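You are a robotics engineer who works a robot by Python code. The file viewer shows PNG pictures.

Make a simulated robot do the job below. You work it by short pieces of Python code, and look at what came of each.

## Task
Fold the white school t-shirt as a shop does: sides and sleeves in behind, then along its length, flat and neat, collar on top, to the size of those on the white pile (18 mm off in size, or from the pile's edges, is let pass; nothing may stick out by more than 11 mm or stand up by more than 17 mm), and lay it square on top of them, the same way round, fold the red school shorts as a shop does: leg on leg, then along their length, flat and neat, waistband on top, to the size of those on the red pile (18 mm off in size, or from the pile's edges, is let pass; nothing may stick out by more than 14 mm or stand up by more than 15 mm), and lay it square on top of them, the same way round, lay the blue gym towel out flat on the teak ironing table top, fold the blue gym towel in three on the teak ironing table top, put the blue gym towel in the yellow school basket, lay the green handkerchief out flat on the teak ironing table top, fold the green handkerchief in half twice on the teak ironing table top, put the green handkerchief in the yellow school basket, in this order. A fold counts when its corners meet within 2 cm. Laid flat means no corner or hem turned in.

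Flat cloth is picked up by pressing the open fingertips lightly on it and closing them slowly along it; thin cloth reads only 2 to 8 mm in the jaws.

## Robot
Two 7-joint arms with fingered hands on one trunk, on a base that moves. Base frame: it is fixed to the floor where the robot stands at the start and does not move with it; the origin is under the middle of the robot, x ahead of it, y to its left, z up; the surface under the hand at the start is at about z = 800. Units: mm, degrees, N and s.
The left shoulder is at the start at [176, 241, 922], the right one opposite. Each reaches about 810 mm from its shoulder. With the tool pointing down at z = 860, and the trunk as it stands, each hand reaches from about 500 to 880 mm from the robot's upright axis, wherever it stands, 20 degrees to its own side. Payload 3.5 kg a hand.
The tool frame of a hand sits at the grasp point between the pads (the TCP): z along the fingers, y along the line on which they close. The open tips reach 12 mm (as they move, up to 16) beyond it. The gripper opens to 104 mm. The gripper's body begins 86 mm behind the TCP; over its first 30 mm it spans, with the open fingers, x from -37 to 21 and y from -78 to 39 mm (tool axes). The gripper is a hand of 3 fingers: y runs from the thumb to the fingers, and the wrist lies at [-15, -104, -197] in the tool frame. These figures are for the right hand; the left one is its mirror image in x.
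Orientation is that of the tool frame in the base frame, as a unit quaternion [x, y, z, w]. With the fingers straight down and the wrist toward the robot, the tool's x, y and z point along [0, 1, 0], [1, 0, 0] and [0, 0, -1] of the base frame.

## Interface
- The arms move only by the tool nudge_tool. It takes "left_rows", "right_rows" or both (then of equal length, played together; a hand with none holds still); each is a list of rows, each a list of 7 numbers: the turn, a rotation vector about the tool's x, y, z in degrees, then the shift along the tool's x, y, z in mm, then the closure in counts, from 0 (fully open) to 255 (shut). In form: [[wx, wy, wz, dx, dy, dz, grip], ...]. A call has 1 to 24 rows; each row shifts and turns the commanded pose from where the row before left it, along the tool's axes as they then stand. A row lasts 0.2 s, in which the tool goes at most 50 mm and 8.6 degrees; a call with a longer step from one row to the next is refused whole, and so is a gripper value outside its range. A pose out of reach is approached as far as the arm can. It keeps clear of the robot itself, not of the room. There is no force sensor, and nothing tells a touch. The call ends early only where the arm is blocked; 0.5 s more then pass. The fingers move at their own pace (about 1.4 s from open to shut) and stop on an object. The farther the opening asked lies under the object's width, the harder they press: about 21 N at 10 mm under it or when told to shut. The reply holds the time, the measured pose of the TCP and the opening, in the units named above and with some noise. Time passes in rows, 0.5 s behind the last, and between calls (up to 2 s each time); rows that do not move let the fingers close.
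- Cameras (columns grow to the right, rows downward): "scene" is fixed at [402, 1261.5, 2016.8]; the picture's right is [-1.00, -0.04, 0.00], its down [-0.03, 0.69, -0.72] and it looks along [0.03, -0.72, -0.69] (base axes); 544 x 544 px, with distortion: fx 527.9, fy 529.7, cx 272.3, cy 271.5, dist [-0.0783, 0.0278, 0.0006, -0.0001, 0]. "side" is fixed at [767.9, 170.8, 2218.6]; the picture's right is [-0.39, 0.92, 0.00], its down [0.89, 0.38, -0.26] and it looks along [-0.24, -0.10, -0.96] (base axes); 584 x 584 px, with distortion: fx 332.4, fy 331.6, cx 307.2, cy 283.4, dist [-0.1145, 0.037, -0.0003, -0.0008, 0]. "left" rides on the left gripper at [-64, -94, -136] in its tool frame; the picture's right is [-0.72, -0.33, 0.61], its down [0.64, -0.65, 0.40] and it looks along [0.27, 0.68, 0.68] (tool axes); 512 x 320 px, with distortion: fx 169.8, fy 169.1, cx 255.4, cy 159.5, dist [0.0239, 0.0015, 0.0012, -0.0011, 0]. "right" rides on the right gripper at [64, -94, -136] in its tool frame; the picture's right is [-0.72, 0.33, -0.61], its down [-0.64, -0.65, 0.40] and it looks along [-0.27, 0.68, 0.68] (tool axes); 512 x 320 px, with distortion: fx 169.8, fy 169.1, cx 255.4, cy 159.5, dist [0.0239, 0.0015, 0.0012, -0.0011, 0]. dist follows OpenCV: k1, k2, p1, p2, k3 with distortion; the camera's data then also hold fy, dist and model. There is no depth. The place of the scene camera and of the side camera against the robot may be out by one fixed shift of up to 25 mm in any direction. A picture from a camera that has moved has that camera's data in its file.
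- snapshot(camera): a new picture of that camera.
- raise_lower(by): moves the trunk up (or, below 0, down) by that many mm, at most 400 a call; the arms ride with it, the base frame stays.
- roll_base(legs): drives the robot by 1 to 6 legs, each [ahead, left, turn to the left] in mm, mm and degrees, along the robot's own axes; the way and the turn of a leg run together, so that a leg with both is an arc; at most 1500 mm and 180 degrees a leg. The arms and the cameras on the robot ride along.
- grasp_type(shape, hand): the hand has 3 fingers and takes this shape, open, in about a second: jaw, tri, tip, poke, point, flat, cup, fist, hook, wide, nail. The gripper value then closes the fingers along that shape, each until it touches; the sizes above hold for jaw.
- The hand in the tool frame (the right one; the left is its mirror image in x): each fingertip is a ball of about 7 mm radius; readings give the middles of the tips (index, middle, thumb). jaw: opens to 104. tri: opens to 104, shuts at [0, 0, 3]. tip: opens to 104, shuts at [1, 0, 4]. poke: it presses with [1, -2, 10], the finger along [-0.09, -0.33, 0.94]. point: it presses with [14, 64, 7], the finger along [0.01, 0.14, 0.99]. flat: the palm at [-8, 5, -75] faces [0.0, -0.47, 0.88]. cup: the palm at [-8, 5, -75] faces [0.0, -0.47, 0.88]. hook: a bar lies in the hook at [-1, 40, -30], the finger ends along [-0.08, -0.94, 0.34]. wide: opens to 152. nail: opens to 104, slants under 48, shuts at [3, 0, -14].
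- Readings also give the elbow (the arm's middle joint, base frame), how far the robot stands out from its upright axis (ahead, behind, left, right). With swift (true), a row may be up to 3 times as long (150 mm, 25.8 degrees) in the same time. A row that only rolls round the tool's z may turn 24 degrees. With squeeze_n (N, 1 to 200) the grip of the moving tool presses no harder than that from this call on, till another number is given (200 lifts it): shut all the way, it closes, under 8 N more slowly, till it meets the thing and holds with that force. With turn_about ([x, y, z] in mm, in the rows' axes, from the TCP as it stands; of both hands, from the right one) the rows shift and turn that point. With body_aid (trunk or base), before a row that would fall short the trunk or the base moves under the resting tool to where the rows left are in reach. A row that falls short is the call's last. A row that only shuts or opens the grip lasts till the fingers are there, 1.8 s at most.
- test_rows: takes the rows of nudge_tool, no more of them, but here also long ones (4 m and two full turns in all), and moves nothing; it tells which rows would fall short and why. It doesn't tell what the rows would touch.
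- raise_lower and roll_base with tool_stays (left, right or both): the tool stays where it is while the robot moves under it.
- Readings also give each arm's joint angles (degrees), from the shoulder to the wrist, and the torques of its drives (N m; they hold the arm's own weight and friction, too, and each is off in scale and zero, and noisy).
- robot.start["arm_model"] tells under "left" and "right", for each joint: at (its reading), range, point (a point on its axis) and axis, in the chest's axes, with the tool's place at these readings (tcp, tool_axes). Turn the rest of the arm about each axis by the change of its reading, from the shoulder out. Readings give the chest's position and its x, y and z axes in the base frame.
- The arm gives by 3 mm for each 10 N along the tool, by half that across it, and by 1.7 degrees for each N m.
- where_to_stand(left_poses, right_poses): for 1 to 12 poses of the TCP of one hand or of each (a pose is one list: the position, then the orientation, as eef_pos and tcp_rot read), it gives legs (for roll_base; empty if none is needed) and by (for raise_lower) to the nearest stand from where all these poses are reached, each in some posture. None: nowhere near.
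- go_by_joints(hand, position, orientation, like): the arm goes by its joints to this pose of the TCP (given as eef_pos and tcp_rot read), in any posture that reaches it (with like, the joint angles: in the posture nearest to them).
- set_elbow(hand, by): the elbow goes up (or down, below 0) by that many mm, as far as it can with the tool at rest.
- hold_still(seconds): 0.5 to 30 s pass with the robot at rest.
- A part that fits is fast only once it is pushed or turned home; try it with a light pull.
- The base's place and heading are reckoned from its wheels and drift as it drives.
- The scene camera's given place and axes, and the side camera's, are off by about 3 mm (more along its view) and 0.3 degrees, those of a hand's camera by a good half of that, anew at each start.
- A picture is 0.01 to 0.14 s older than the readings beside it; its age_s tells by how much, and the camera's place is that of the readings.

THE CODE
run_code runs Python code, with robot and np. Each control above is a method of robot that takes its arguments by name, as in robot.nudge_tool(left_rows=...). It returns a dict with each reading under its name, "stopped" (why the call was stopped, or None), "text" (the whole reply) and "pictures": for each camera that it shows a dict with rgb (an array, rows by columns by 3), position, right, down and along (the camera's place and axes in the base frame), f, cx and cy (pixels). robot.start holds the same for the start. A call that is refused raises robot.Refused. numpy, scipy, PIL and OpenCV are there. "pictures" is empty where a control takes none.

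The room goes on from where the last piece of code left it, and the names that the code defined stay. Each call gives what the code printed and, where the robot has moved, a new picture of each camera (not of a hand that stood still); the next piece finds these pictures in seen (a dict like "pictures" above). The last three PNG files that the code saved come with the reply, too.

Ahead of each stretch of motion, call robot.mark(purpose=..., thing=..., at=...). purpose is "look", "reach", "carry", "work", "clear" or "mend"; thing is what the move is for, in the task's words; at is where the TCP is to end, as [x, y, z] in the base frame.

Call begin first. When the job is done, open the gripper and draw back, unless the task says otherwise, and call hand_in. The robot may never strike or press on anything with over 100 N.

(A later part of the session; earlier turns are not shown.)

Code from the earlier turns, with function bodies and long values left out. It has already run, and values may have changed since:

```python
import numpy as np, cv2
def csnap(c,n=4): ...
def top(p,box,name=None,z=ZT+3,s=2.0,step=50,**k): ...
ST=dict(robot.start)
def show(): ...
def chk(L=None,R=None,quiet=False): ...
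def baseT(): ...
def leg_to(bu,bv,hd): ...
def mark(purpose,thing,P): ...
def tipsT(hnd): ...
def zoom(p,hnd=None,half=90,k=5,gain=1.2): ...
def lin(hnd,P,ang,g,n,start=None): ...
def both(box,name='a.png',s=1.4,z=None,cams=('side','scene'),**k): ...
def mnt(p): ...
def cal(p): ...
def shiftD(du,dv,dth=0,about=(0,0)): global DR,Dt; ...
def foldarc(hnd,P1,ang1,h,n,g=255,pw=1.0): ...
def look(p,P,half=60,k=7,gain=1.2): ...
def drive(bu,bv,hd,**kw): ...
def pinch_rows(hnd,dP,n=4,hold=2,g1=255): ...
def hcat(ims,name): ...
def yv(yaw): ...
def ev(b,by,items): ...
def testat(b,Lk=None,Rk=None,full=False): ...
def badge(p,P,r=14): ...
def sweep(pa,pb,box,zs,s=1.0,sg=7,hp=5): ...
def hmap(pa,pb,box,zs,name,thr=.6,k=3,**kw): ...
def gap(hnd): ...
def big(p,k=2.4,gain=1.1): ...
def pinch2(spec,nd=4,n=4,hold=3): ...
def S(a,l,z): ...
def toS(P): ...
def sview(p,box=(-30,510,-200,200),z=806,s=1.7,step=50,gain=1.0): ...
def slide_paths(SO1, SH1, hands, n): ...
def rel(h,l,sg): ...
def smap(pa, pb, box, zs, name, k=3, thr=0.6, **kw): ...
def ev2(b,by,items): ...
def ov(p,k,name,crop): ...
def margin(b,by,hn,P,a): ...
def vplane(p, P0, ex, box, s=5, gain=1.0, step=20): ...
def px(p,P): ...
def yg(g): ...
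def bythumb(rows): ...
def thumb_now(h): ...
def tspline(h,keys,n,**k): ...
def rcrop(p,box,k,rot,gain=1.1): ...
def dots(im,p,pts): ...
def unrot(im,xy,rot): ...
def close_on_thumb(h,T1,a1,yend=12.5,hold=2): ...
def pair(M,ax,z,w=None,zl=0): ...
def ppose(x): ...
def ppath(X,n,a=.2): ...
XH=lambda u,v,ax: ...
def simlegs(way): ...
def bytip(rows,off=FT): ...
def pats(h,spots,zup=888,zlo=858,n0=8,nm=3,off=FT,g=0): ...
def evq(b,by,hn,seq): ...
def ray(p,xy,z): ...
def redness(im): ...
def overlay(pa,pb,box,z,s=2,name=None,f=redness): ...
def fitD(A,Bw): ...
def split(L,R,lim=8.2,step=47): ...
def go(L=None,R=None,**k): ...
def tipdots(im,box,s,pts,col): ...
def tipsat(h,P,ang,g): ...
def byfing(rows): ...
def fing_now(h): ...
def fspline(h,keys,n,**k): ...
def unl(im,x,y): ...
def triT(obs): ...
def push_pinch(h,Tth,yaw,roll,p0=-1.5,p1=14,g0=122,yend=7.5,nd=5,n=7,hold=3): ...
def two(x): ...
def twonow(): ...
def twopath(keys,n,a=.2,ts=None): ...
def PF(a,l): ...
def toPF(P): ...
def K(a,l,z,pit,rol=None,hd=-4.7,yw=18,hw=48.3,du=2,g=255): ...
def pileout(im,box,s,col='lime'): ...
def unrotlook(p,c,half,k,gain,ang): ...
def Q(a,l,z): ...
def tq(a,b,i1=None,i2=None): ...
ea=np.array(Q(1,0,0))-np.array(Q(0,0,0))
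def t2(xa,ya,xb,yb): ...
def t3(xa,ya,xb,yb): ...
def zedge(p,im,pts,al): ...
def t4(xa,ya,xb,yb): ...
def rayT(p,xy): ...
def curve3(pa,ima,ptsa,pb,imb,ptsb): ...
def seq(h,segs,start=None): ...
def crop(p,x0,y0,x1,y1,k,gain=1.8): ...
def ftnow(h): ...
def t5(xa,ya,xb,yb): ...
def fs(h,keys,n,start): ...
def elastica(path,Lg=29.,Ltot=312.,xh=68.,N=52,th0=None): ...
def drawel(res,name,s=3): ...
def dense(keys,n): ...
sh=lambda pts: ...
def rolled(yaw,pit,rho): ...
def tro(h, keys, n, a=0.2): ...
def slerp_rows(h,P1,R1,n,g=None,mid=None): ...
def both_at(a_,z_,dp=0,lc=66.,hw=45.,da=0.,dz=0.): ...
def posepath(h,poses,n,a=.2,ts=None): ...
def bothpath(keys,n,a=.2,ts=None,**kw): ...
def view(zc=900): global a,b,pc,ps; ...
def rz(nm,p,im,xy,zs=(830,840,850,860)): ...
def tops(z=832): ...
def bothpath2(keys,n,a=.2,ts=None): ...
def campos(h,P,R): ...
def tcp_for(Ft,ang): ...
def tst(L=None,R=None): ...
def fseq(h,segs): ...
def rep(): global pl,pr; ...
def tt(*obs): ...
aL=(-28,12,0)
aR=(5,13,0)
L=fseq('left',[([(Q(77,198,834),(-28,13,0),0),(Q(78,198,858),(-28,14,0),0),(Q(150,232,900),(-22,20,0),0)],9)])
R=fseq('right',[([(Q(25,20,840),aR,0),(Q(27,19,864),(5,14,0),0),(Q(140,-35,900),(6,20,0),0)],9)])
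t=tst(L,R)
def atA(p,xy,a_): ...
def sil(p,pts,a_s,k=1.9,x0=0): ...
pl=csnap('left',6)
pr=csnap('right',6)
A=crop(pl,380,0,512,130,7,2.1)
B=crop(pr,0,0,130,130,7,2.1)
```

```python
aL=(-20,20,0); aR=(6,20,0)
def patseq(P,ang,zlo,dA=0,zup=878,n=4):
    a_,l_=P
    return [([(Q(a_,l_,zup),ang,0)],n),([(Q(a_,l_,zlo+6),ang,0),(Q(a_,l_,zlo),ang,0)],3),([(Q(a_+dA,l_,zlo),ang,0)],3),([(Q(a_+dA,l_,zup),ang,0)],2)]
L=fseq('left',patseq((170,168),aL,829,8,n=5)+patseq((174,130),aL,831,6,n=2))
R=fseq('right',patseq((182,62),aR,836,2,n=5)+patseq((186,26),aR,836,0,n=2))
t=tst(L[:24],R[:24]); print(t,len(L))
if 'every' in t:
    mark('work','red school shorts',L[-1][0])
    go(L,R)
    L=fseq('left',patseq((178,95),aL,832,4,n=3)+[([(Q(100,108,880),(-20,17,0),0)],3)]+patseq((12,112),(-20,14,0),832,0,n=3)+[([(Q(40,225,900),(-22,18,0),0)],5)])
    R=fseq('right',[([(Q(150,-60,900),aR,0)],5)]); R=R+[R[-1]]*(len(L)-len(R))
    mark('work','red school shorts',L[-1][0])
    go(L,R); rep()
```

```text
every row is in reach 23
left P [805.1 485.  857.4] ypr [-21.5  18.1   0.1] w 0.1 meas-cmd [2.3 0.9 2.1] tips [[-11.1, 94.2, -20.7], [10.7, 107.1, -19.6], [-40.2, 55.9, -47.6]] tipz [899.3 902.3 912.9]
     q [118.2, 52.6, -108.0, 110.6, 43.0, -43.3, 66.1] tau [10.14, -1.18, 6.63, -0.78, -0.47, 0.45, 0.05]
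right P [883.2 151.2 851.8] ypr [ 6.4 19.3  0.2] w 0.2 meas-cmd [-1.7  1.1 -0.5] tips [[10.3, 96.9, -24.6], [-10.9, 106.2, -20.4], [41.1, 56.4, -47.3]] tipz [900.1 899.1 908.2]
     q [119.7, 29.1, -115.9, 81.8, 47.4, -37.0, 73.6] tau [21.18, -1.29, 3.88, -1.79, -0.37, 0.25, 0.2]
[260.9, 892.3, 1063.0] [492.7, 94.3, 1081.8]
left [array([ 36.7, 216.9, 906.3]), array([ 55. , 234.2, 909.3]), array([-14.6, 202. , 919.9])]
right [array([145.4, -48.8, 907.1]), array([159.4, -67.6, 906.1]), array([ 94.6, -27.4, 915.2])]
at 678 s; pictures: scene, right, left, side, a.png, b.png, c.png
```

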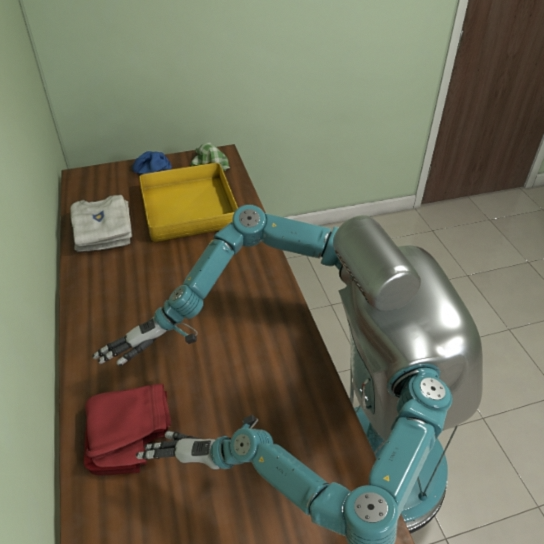

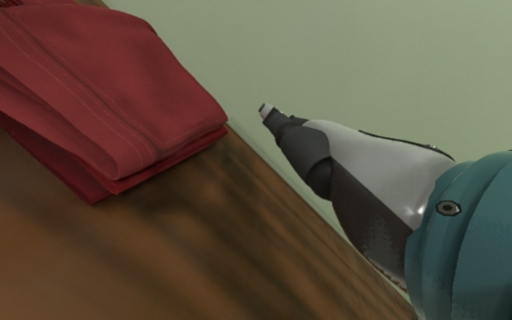

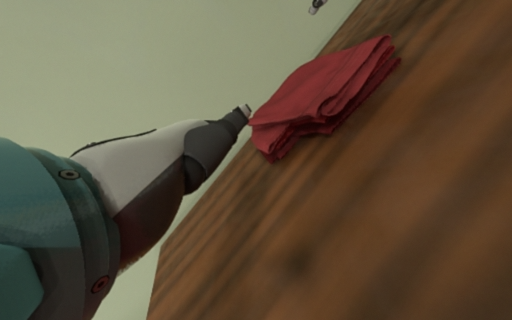

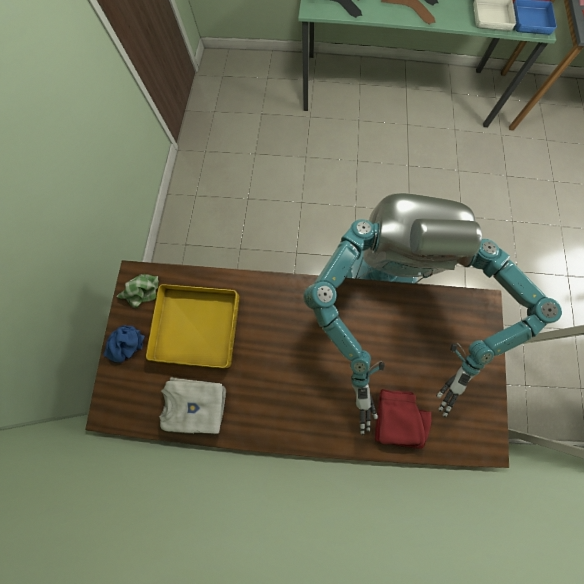

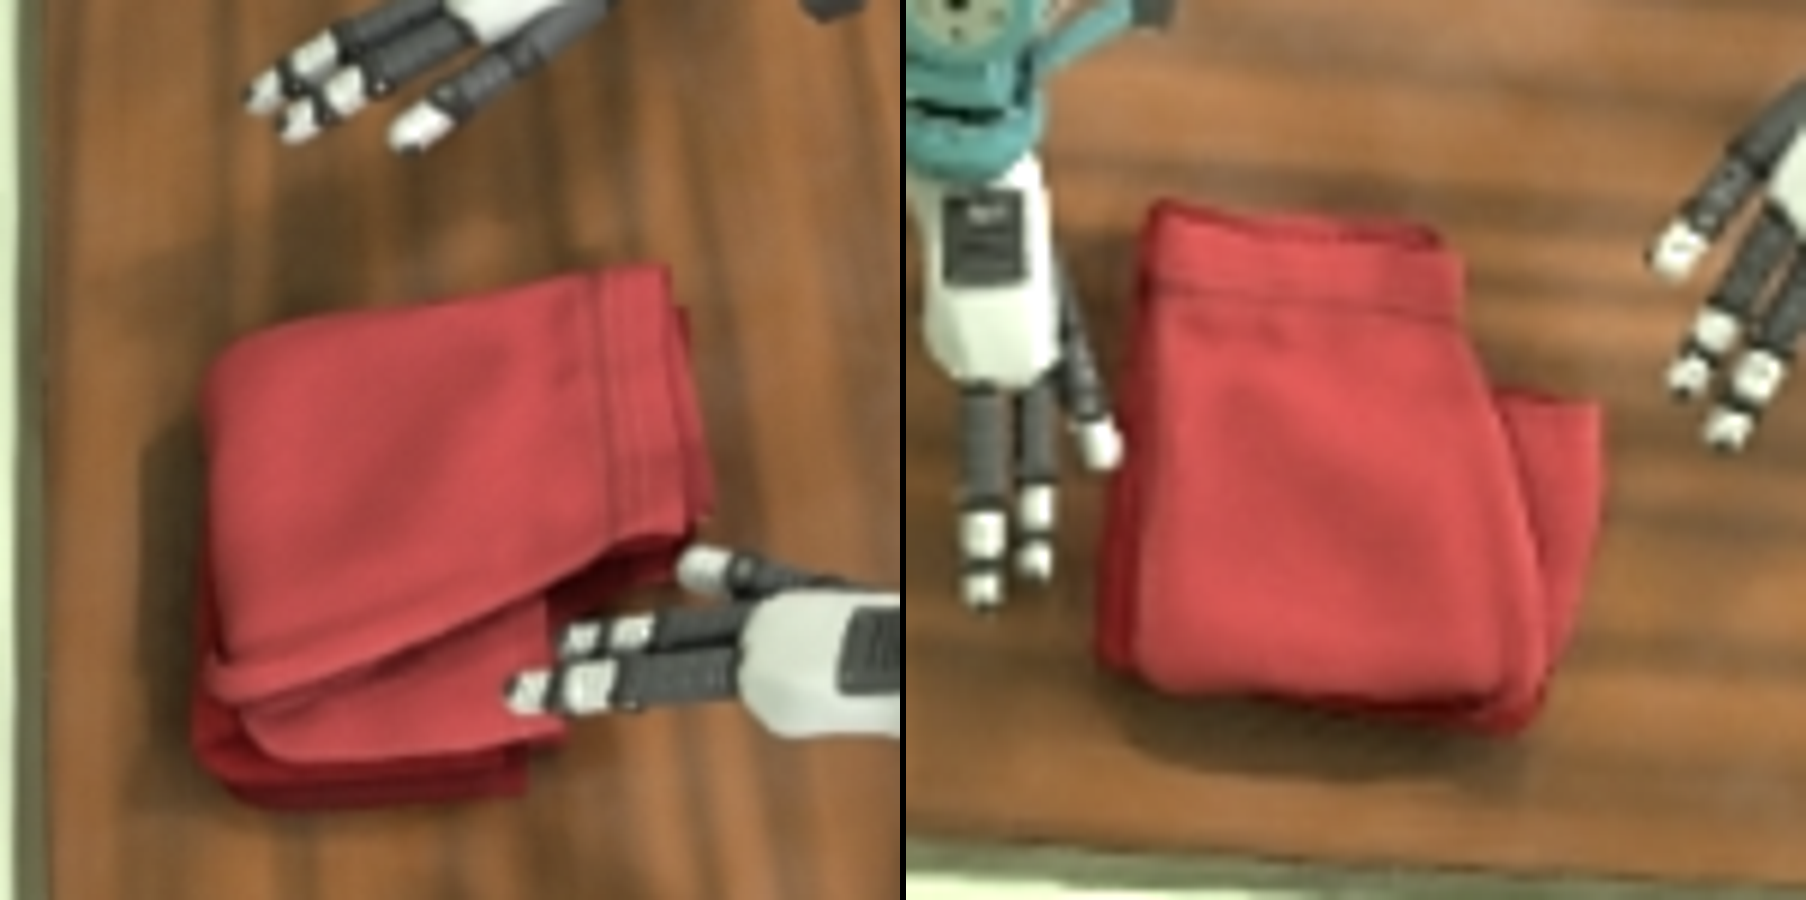

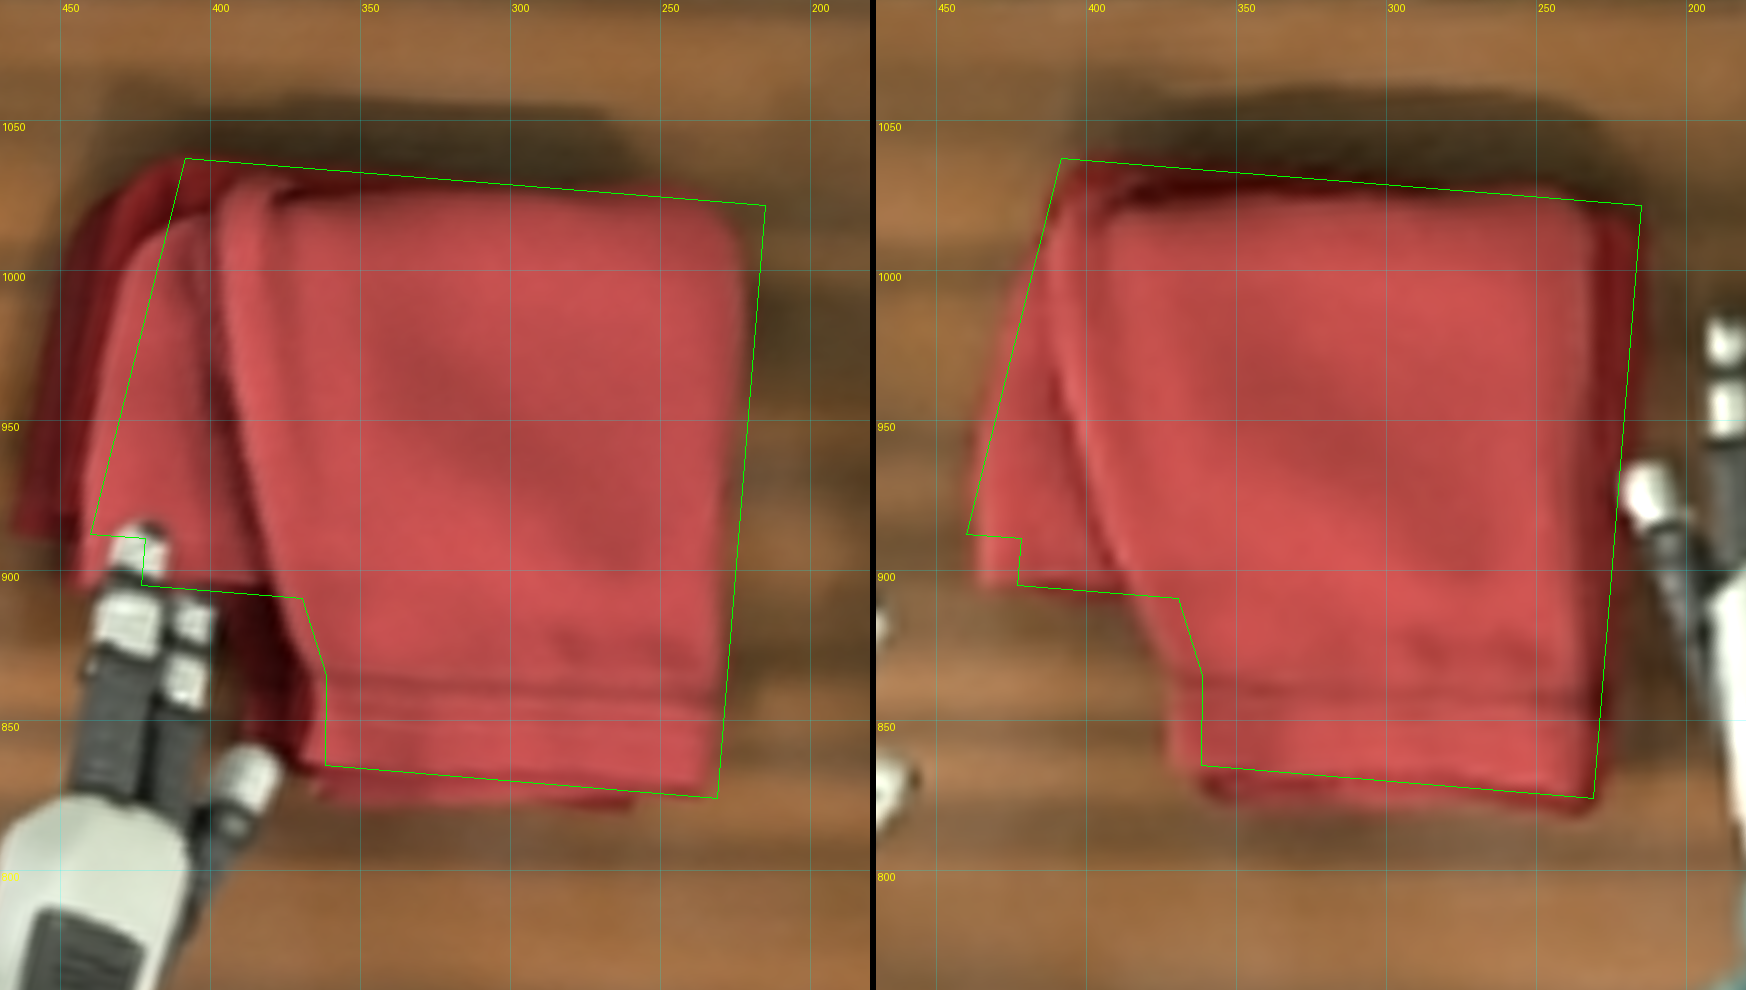

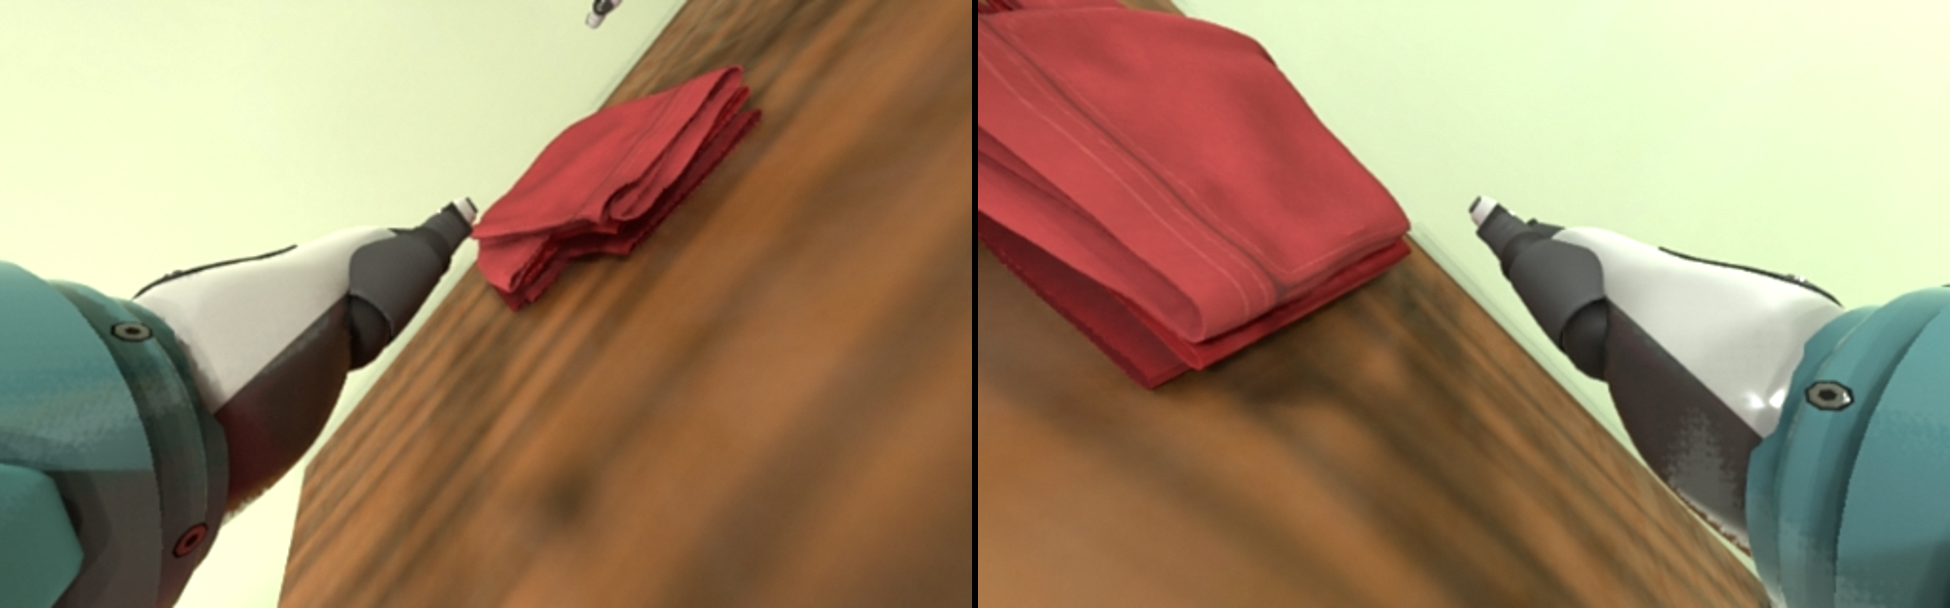

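```python
pl=csnap('left',6); pr=csnap('right',6)
def redsil(p,xs):
    im=p['rgb'].astype(float); m=(im[...,0]>1.75*im[...,1])&(im[...,0]>1.6*im[...,2])&(im[...,0]>60)
    out=[]
    for x in xs:
        ys=np.nonzero(m[:,x])[0]
        if len(ys): out.append((x,ys[0]-.5))
    return out
for nm,p,xs in (('left',pl,range(252,330,6)),('right',pr,range(100,228,10))):
    print(nm)
    for xy in redsil(p,xs): print(xy,[atA(p,xy,a_) for a_ in (60,120,150,175)])
A=crop(pl,240,25,410,170,6,2.1); hcat([A,crop(pr,0,0,240,210,4,2)],'a.png')
```

```text
left
(252, np.float64(117.5)) [[60.0, 188.0, 886.0], [120.0, 178.0, 869.0], [150.0, 173.0, 861.0], [175.0, 169.0, 854.0]]
(258, np.float64(109.5)) [[60.0, 173.0, 887.0], [120.0, 160.0, 870.0], [150.0, 153.0, 862.0], [175.0, 147.0, 855.0]]
(264, np.float64(104.5)) [[60.0, 162.0, 885.0], [120.0, 145.0, 868.0], [150.0, 137.0, 859.0], [175.0, 130.0, 852.0]]
(270, np.float64(98.5)) [[60.0, 149.0, 884.0], [120.0, 130.0, 867.0], [150.0, 120.0, 858.0], [175.0, 112.0, 851.0]]
(276, np.float64(91.5)) [[60.0, 136.0, 884.0], [120.0, 113.0, 867.0], [150.0, 102.0, 858.0], [175.0, 92.0, 851.0]]
(282, np.float64(84.5)) [[60.0, 122.0, 884.0], [120.0, 96.0, 867.0], [150.0, 83.0, 858.0], [175.0, 72.0, 851.0]]
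(288, np.float64(76.5)) [[60.0, 108.0, 885.0], [120.0, 78.0, 868.0], [150.0, 64.0, 859.0], [175.0, 51.0, 852.0]]
(294, np.float64(71.5)) [[60.0, 96.0, 883.0], [120.0, 64.0, 865.0], [150.0, 48.0, 856.0], [175.0, 34.0, 849.0]]
(300, np.float64(66.5)) [[60.0, 85.0, 881.0], [120.0, 50.0, 863.0], [150.0, 32.0, 854.0], [175.0, 17.0, 846.0]]
(306, np.float64(63.5)) [[60.0, 75.0, 877.0], [120.0, 37.0, 858.0], [150.0, 18.0, 848.0], [175.0, 3.0, 840.0]]
(312, np.float64(60.5)) [[60.0, 65.0, 873.0], [120.0, 25.0, 853.0], [150.0, 4.0, 843.0], [175.0, -12.0, 834.0]]
(318, np.float64(56.5)) [[60.0, 54.0, 870.0], [120.0, 11.0, 849.0], [150.0, -11.0, 839.0], [175.0, -28.0, 830.0]]
(324, np.float64(54.5)) [[60.0, 44.0, 864.0], [120.0, -1.0, 843.0], [150.0, -23.0, 832.0], [175.0, -42.0, 822.0]]
right
(100, np.float64(6.5)) [[60.0, 120.0, 881.0], [120.0, 188.0, 852.0], [150.0, 222.0, 837.0], [175.0, 250.0, 824.0]]
(110, np.float64(9.5)) [[60.0, 112.0, 886.0], [120.0, 177.0, 858.0], [150.0, 209.0, 844.0], [175.0, 236.0, 832.0]]
(120, np.float64(11.5)) [[60.0, 104.0, 891.0], [120.0, 166.0, 865.0], [150.0, 197.0, 852.0], [175.0, 222.0, 842.0]]
(130, np.float64(14.5)) [[60.0, 97.0, 895.0], [120.0, 155.0, 871.0], [150.0, 184.0, 859.0], [175.0, 208.0, 849.0]]
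(140, np.float64(18.5)) [[60.0, 89.0, 899.0], [120.0, 144.0, 877.0], [150.0, 171.0, 866.0], [175.0, 194.0, 856.0]]
(150, np.float64(25.5)) [[60.0, 80.0, 901.0], [120.0, 131.0, 879.0], [150.0, 157.0, 869.0], [175.0, 178.0, 860.0]]
(160, np.float64(39.5)) [[60.0, 69.0, 899.0], [120.0, 115.0, 877.0], [150.0, 138.0, 866.0], [175.0, 157.0, 856.0]]
(170, np.float64(51.5)) [[60.0, 58.0, 898.0], [120.0, 99.0, 876.0], [150.0, 120.0, 864.0], [175.0, 138.0, 855.0]]
(180, np.float64(64.5)) [[60.0, 46.0, 897.0], [120.0, 83.0, 873.0], [150.0, 101.0, 862.0], [175.0, 116.0, 852.0]]
(190, np.float64(74.5)) [[60.0, 35.0, 897.0], [120.0, 67.0, 874.0], [150.0, 83.0, 862.0], [175.0, 97.0, 853.0]]
(200, np.float64(85.5)) [[60.0, 24.0, 897.0], [120.0, 51.0, 874.0], [150.0, 64.0, 862.0], [175.0, 76.0, 852.0]]
(210, np.float64(95.5)) [[60.0, 13.0, 897.0], [120.0, 35.0, 874.0], [150.0, 46.0, 863.0], [175.0, 55.0, 853.0]]
(220, np.float64(106.5)) [[60.0, 1.0, 897.0], [120.0, 18.0, 874.0], [150.0, 26.0, 862.0], [175.0, 33.0, 852.0]]
(picture shrunk)
at 678 s; pictures: a.png
```

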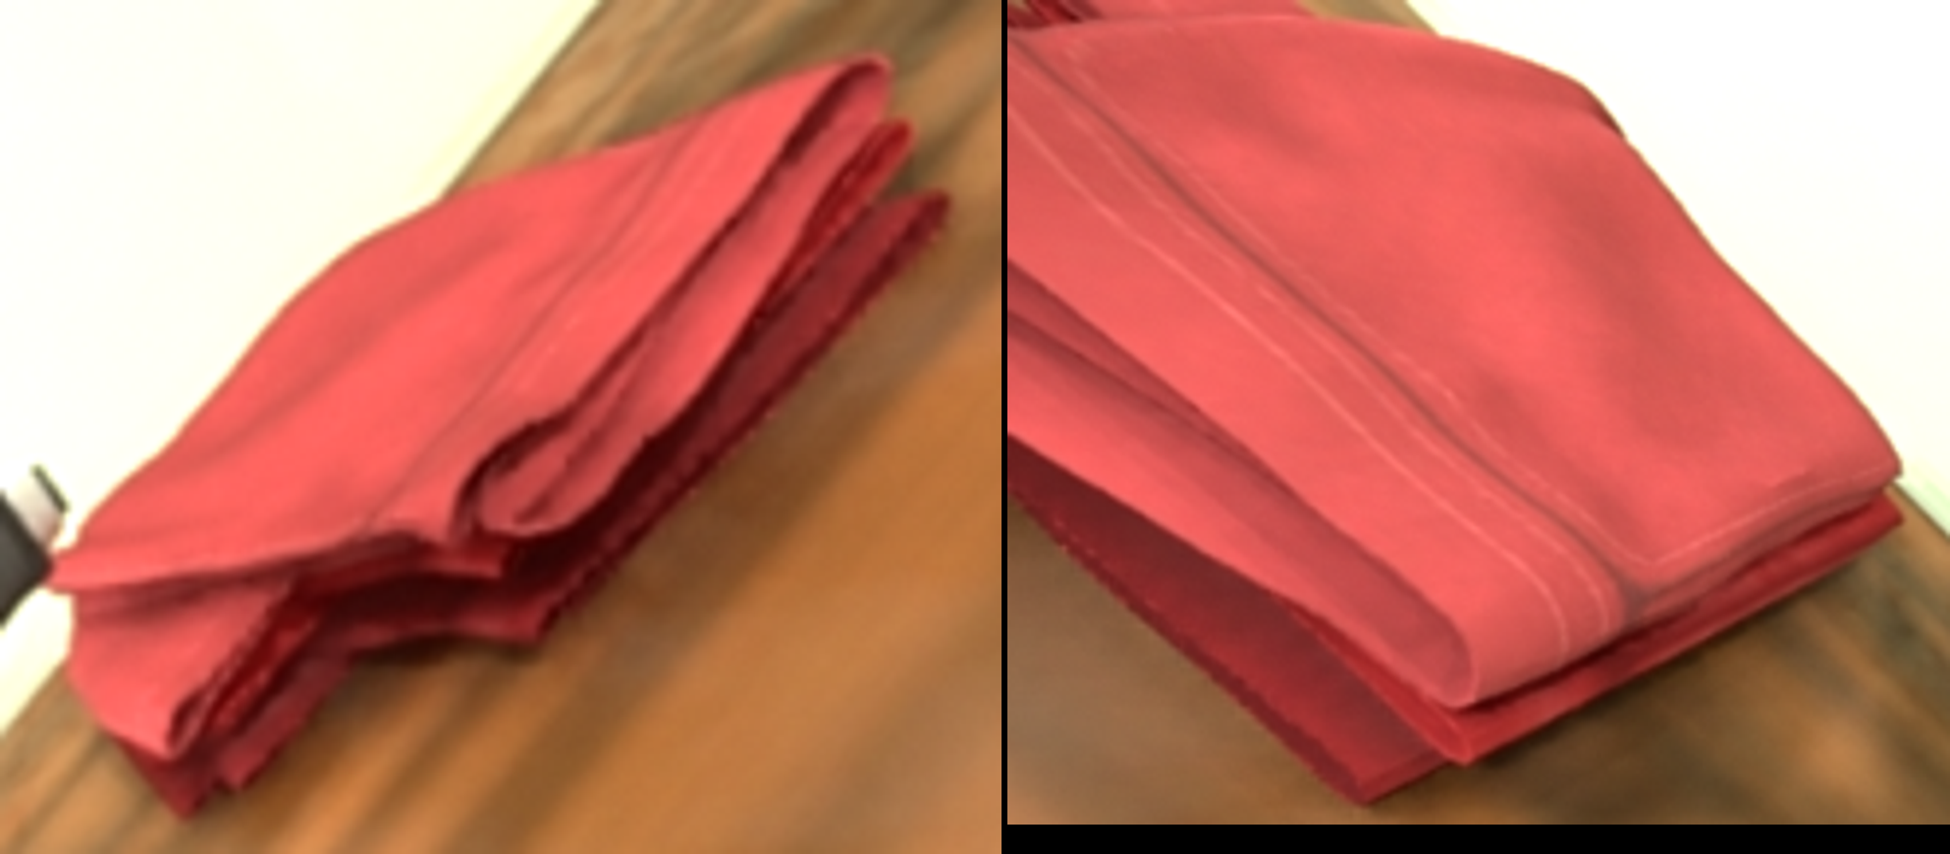

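```python
aL=(-20,19,0)
L=fseq('left',patseq((186,175),aL,826,0,n=6)+patseq((184,146),aL,828,0,n=2)+[([(Q(120,235,905),(-22,19,0),0)],4)])
t=tst(L[:24],None); print(t,len(L))
if 'every' in t:
    mark('work','red school shorts',L[10][0])
    go(L,None); rep()
    pl=csnap('left',6); pr=csnap('right',6)
    for nm,p,xs in (('left',pl,range(258,330,8)),('right',pr,range(130,228,10))):
        print(nm)
        for xy in redsil(p,xs): print(xy,[atA(p,xy,a_) for a_ in (160,180)])
```

```text
every row is in reach 28
left P [881.8 487.  859.4] ypr [-21.5  19.2   0.2] w 0.1 meas-cmd [-2.2 -0.2  0.6] tips [[-11.1, 94.2, -20.7], [10.9, 105.8, -20.5], [-40.2, 55.9, -47.6]] tipz [902.8 906.5 915.5]
     q [118.1, 42.9, -110.8, 89.0, 53.4, -31.8, 55.7] tau [13.09, -0.91, 6.43, -1.36, -0.28, 0.5, 0.02]
right P [883.1 151.2 851.6] ypr [ 6.4 19.3  0.2] w 0.2 meas-cmd [-1.7  1.1 -0.7] tips [[10.3, 96.9, -24.6], [-10.9, 106.2, -20.4], [41.1, 56.4, -47.3]] tipz [899.9 898.9 908. ]
     q [119.5, 29.0, -115.9, 81.6, 47.3, -36.8, 73.6] tau [21.87, -0.79, 3.96, -1.37, -0.35, 0.2, 0.21]
[299.2, 863.0, 1066.5] [493.5, 93.9, 1082.5]
left [array([112. , 225.2, 909.8]), array([129. , 243.1, 913.5]), array([ 60.5, 210.4, 922.5])]
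right [array([145.3, -48.8, 906.9]), array([159.3, -67.6, 905.9]), array([ 94.5, -27.3, 915. ])]
left
(266, np.float64(122.5)) [[160.0, 181.0, 860.0], [180.0, 177.0, 853.0]]
(274, np.float64(115.5)) [[160.0, 163.0, 858.0], [180.0, 158.0, 851.0]]
(282, np.float64(107.5)) [[160.0, 144.0, 856.0], [180.0, 137.0, 849.0]]
(290, np.float64(97.5)) [[160.0, 123.0, 857.0], [180.0, 114.0, 850.0]]
(298, np.float64(88.5)) [[160.0, 103.0, 857.0], [180.0, 93.0, 850.0]]
(306, np.float64(78.5)) [[160.0, 82.0, 858.0], [180.0, 70.0, 851.0]]
(314, np.float64(69.5)) [[160.0, 62.0, 858.0], [180.0, 49.0, 851.0]]
(322, np.float64(62.5)) [[160.0, 44.0, 855.0], [180.0, 30.0, 848.0]]
right
(130, np.float64(16.5)) [[160.0, 193.0, 853.0], [180.0, 212.0, 845.0]]
(140, np.float64(20.5)) [[160.0, 179.0, 860.0], [180.0, 197.0, 852.0]]
(150, np.float64(27.5)) [[160.0, 164.0, 863.0], [180.0, 181.0, 856.0]]
(160, np.float64(41.5)) [[160.0, 145.0, 860.0], [180.0, 160.0, 852.0]]
(170, np.float64(53.5)) [[160.0, 126.0, 858.0], [180.0, 140.0, 851.0]]
(180, np.float64(63.5)) [[160.0, 108.0, 859.0], [180.0, 120.0, 851.0]]
(190, np.float64(73.5)) [[160.0, 89.0, 860.0], [180.0, 100.0, 852.0]]
(200, np.float64(84.5)) [[160.0, 70.0, 859.0], [180.0, 79.0, 851.0]]
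(210, np.float64(95.5)) [[160.0, 50.0, 859.0], [180.0, 57.0, 851.0]]
(220, np.float64(106.5)) [[160.0, 29.0, 858.0], [180.0, 35.0, 850.0]]
at 685 s; pictures: scene, left, side, a.png, b.png, c.png
```

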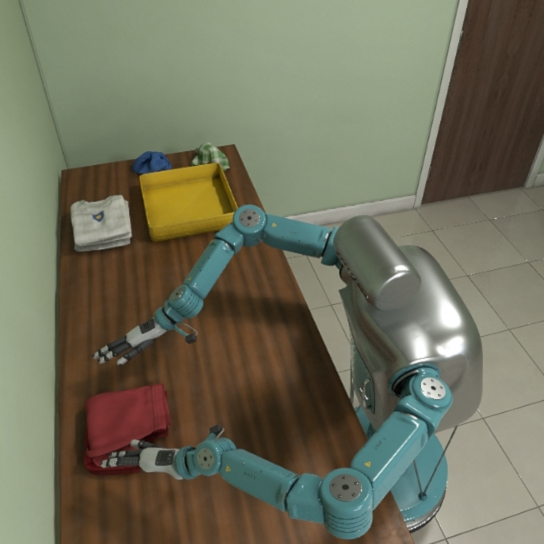

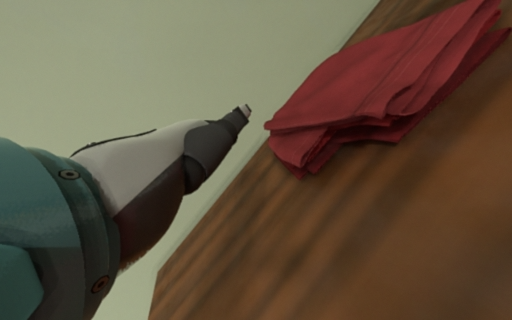

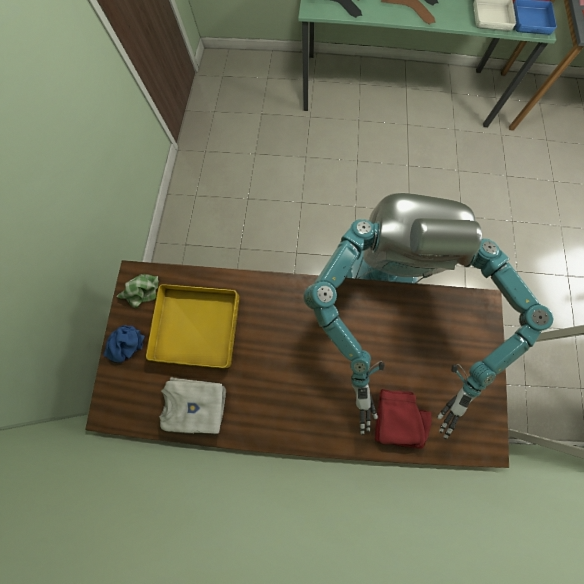

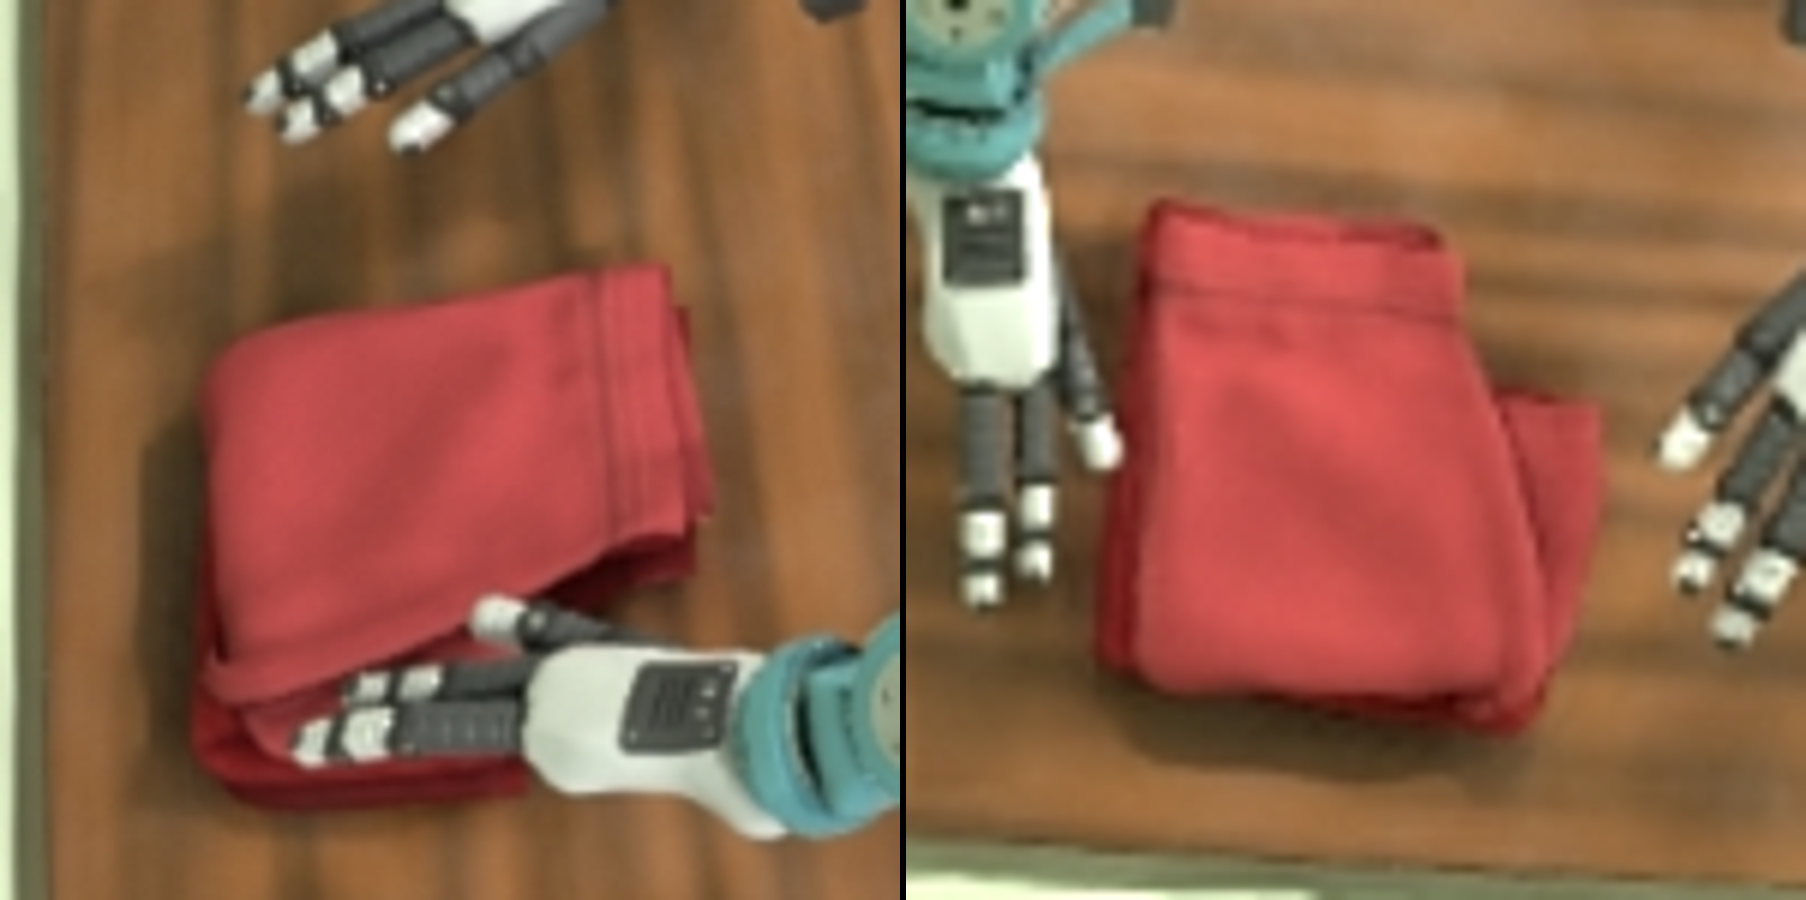

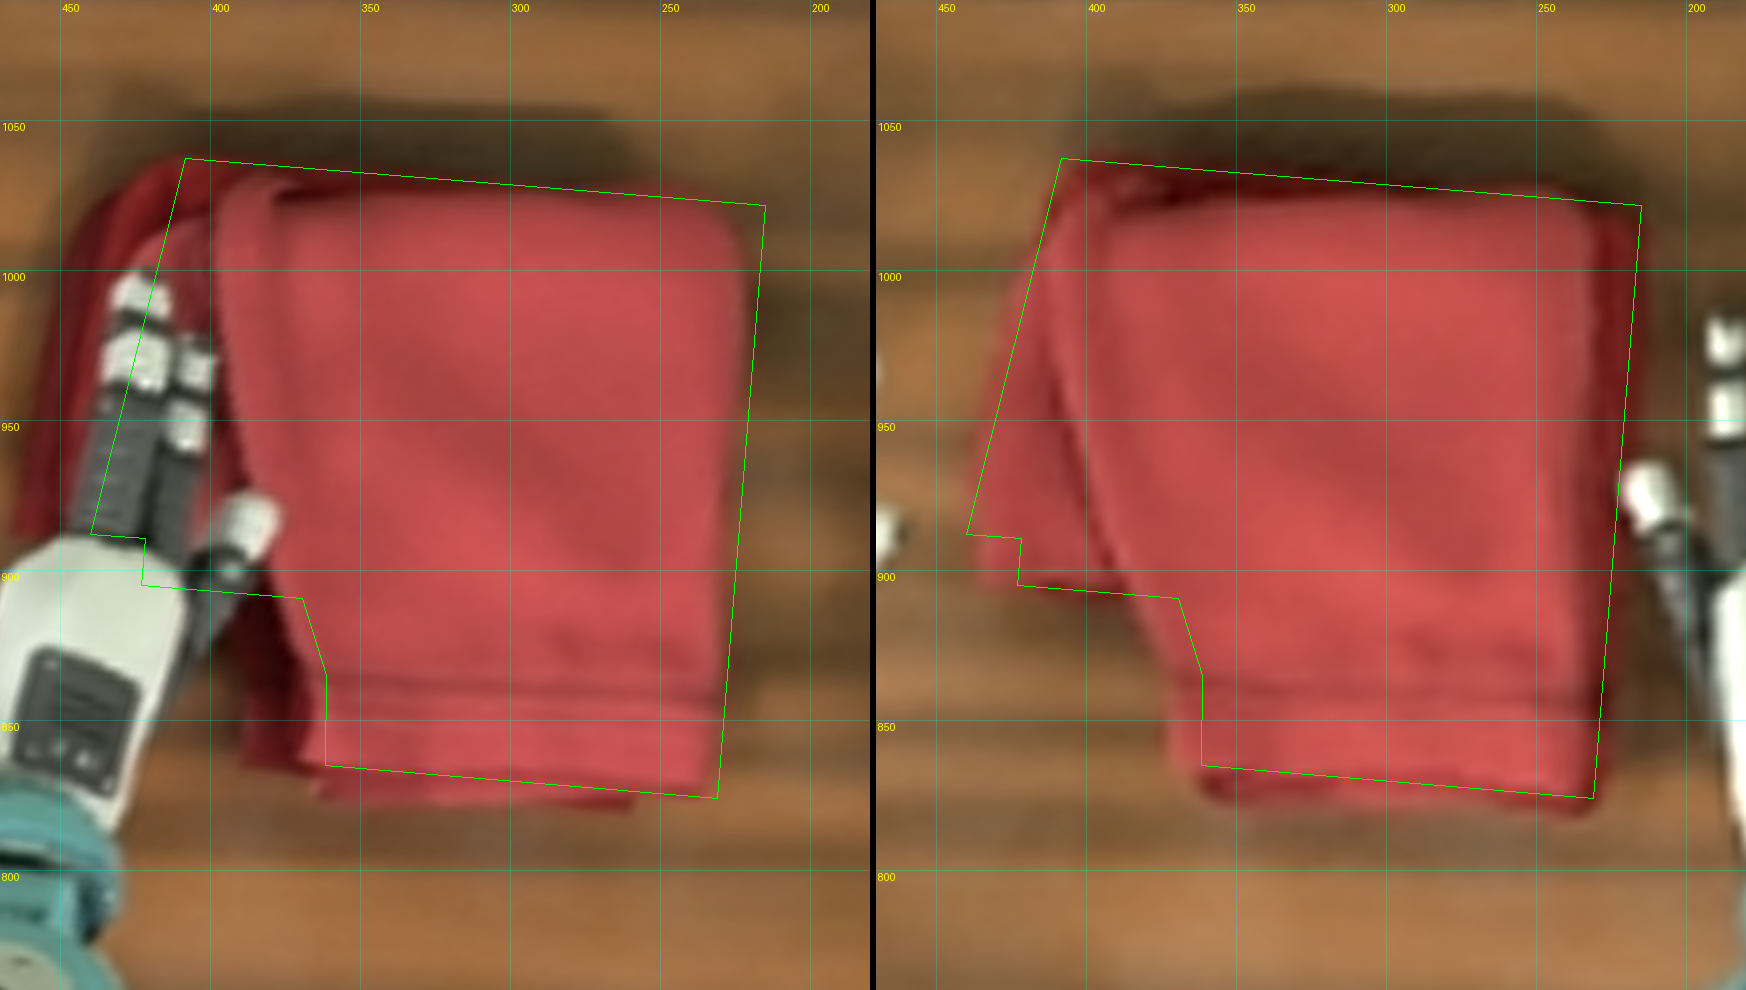

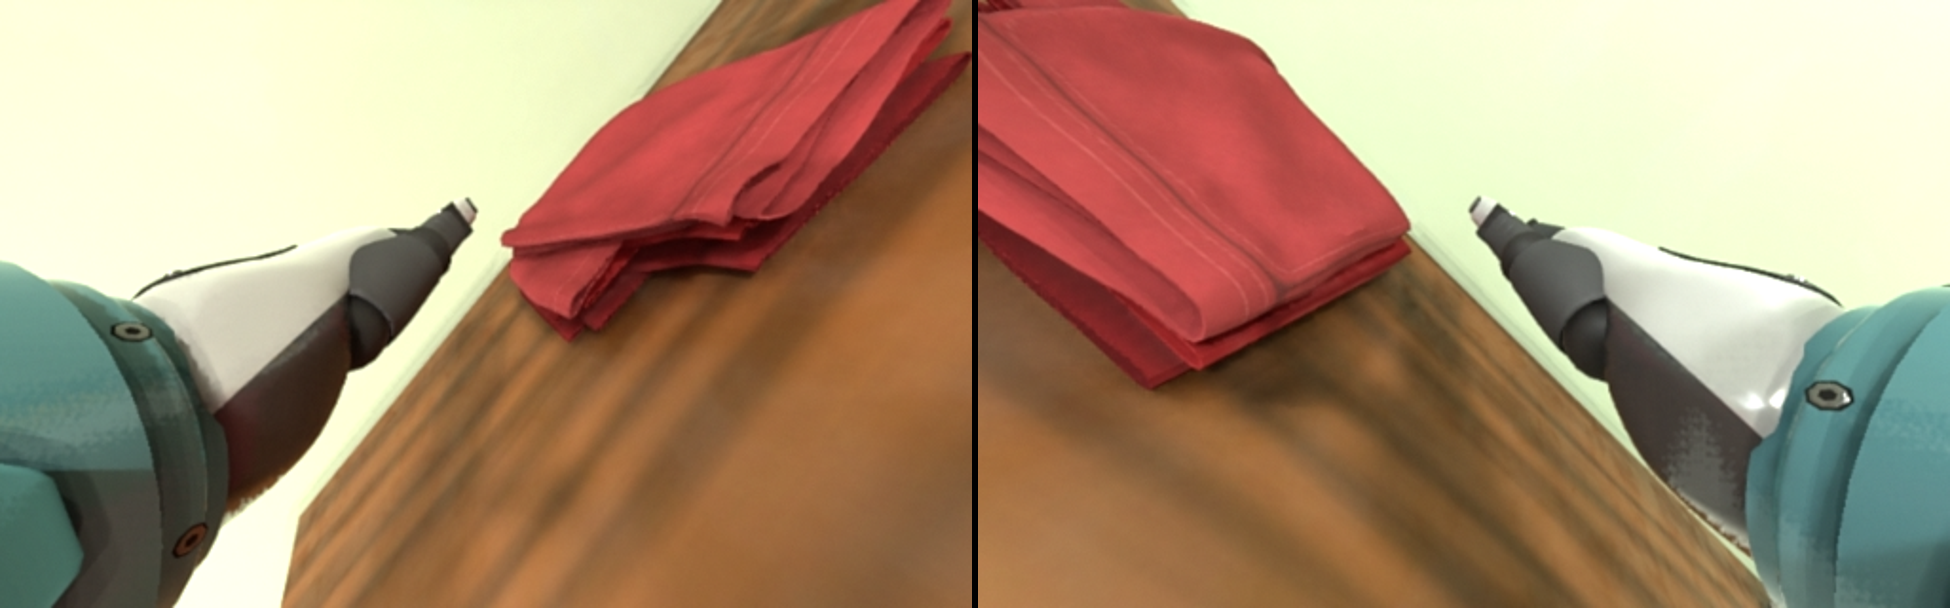

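```python
pc=csnap('scene',10); ps=csnap('side',10)
a=look(pc,(600,-850,830),55,8,1.5); b=look(ps,(600,-850,830),50,9,1.7); hcat([a,b],'a.png')
A1=top(ps,(350,900,-1000,-700),None,z=825,s=1.8,gain=1.7); B1=top(pc,(350,900,-1000,-700),None,z=825,s=1.8,gain=1.5); hcat([A1,B1],'b.png')
print(robot.start['text'][:3000])
print(ST.keys())
```

```text
time_s: 0.0
left_eef_pos: [523.8, 95.9, 1152.5]
left_tcp_rot: [0.707, 0.707, 0.0, 0.0]
left_width: 103.9
left_shape: jaw
left_fingertips: [[-6.6, 57.7, 3.3], [11.2, 59.1, 3.8], [-0.4, -58.9, 1.8]]
left_joint angles: [166.0, 17.0, -71.3, 69.5, 94.4, -115.2, 55.6]
left_joint torques: [7.71, 0.74, 3.44, -2.14, -0.52, 0.35, 0.06]
left_elbow: [359.8, 301.0, 1153.1]
right_eef_pos: [499.0, -270.5, 1130.6]
right_tcp_rot: [0.707, 0.707, 0.0, 0.001]
right_width: 103.5
right_shape: jaw
right_fingertips: [[6.2, 58.1, 2.9], [-9.9, 58.7, 4.1], [-0.2, -58.4, 1.9]]
right_joint angles: [169.1, 45.9, -76.8, 86.1, 100.5, -115.2, 43.8]
right_joint torques: [10.4, -4.6, 1.7, -2.02, -0.32, 0.56, 0.14]
right_elbow: [309.1, -436.6, 1110.8]
trunk travel left (down, up): [-25.0, 729.0]
robot x, y, heading: [-0.2, 2.3, -0.1]
stands out: [600.0, 240.0, 377.0, 509.0]
chest position: [157.8, -1.2, 930.5]
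chest axes: [[0.8984, 0.0, -0.4392], [0.0, 1.0, 0.0], [0.4392, 0.0, 0.8984]]
dict_keys(['stopped', 'text', 'time_s', 'left_eef_pos', 'left_tcp_rot', 'left_width', 'left_shape', 'left_fingertips', 'left_joint angles', 'left_joint torques', 'left_elbow', 'right_eef_pos', 'right_tcp_rot', 'right_width', 'right_shape', 'right_fingertips', 'right_joint angles', 'right_joint torques', 'right_elbow', 'trunk travel left (down, up)', 'robot x, y, heading', 'stands out', 'chest position', 'chest axes', 'pictures', 'arm_model', "left joints allow a turn about the tool's z of", "right joints allow a turn about the tool's z of", 'stopped in row 14 (right hand)', 'stopped in row 6 (left hand)'])
at 685 s; pictures: a.png, b.png
```

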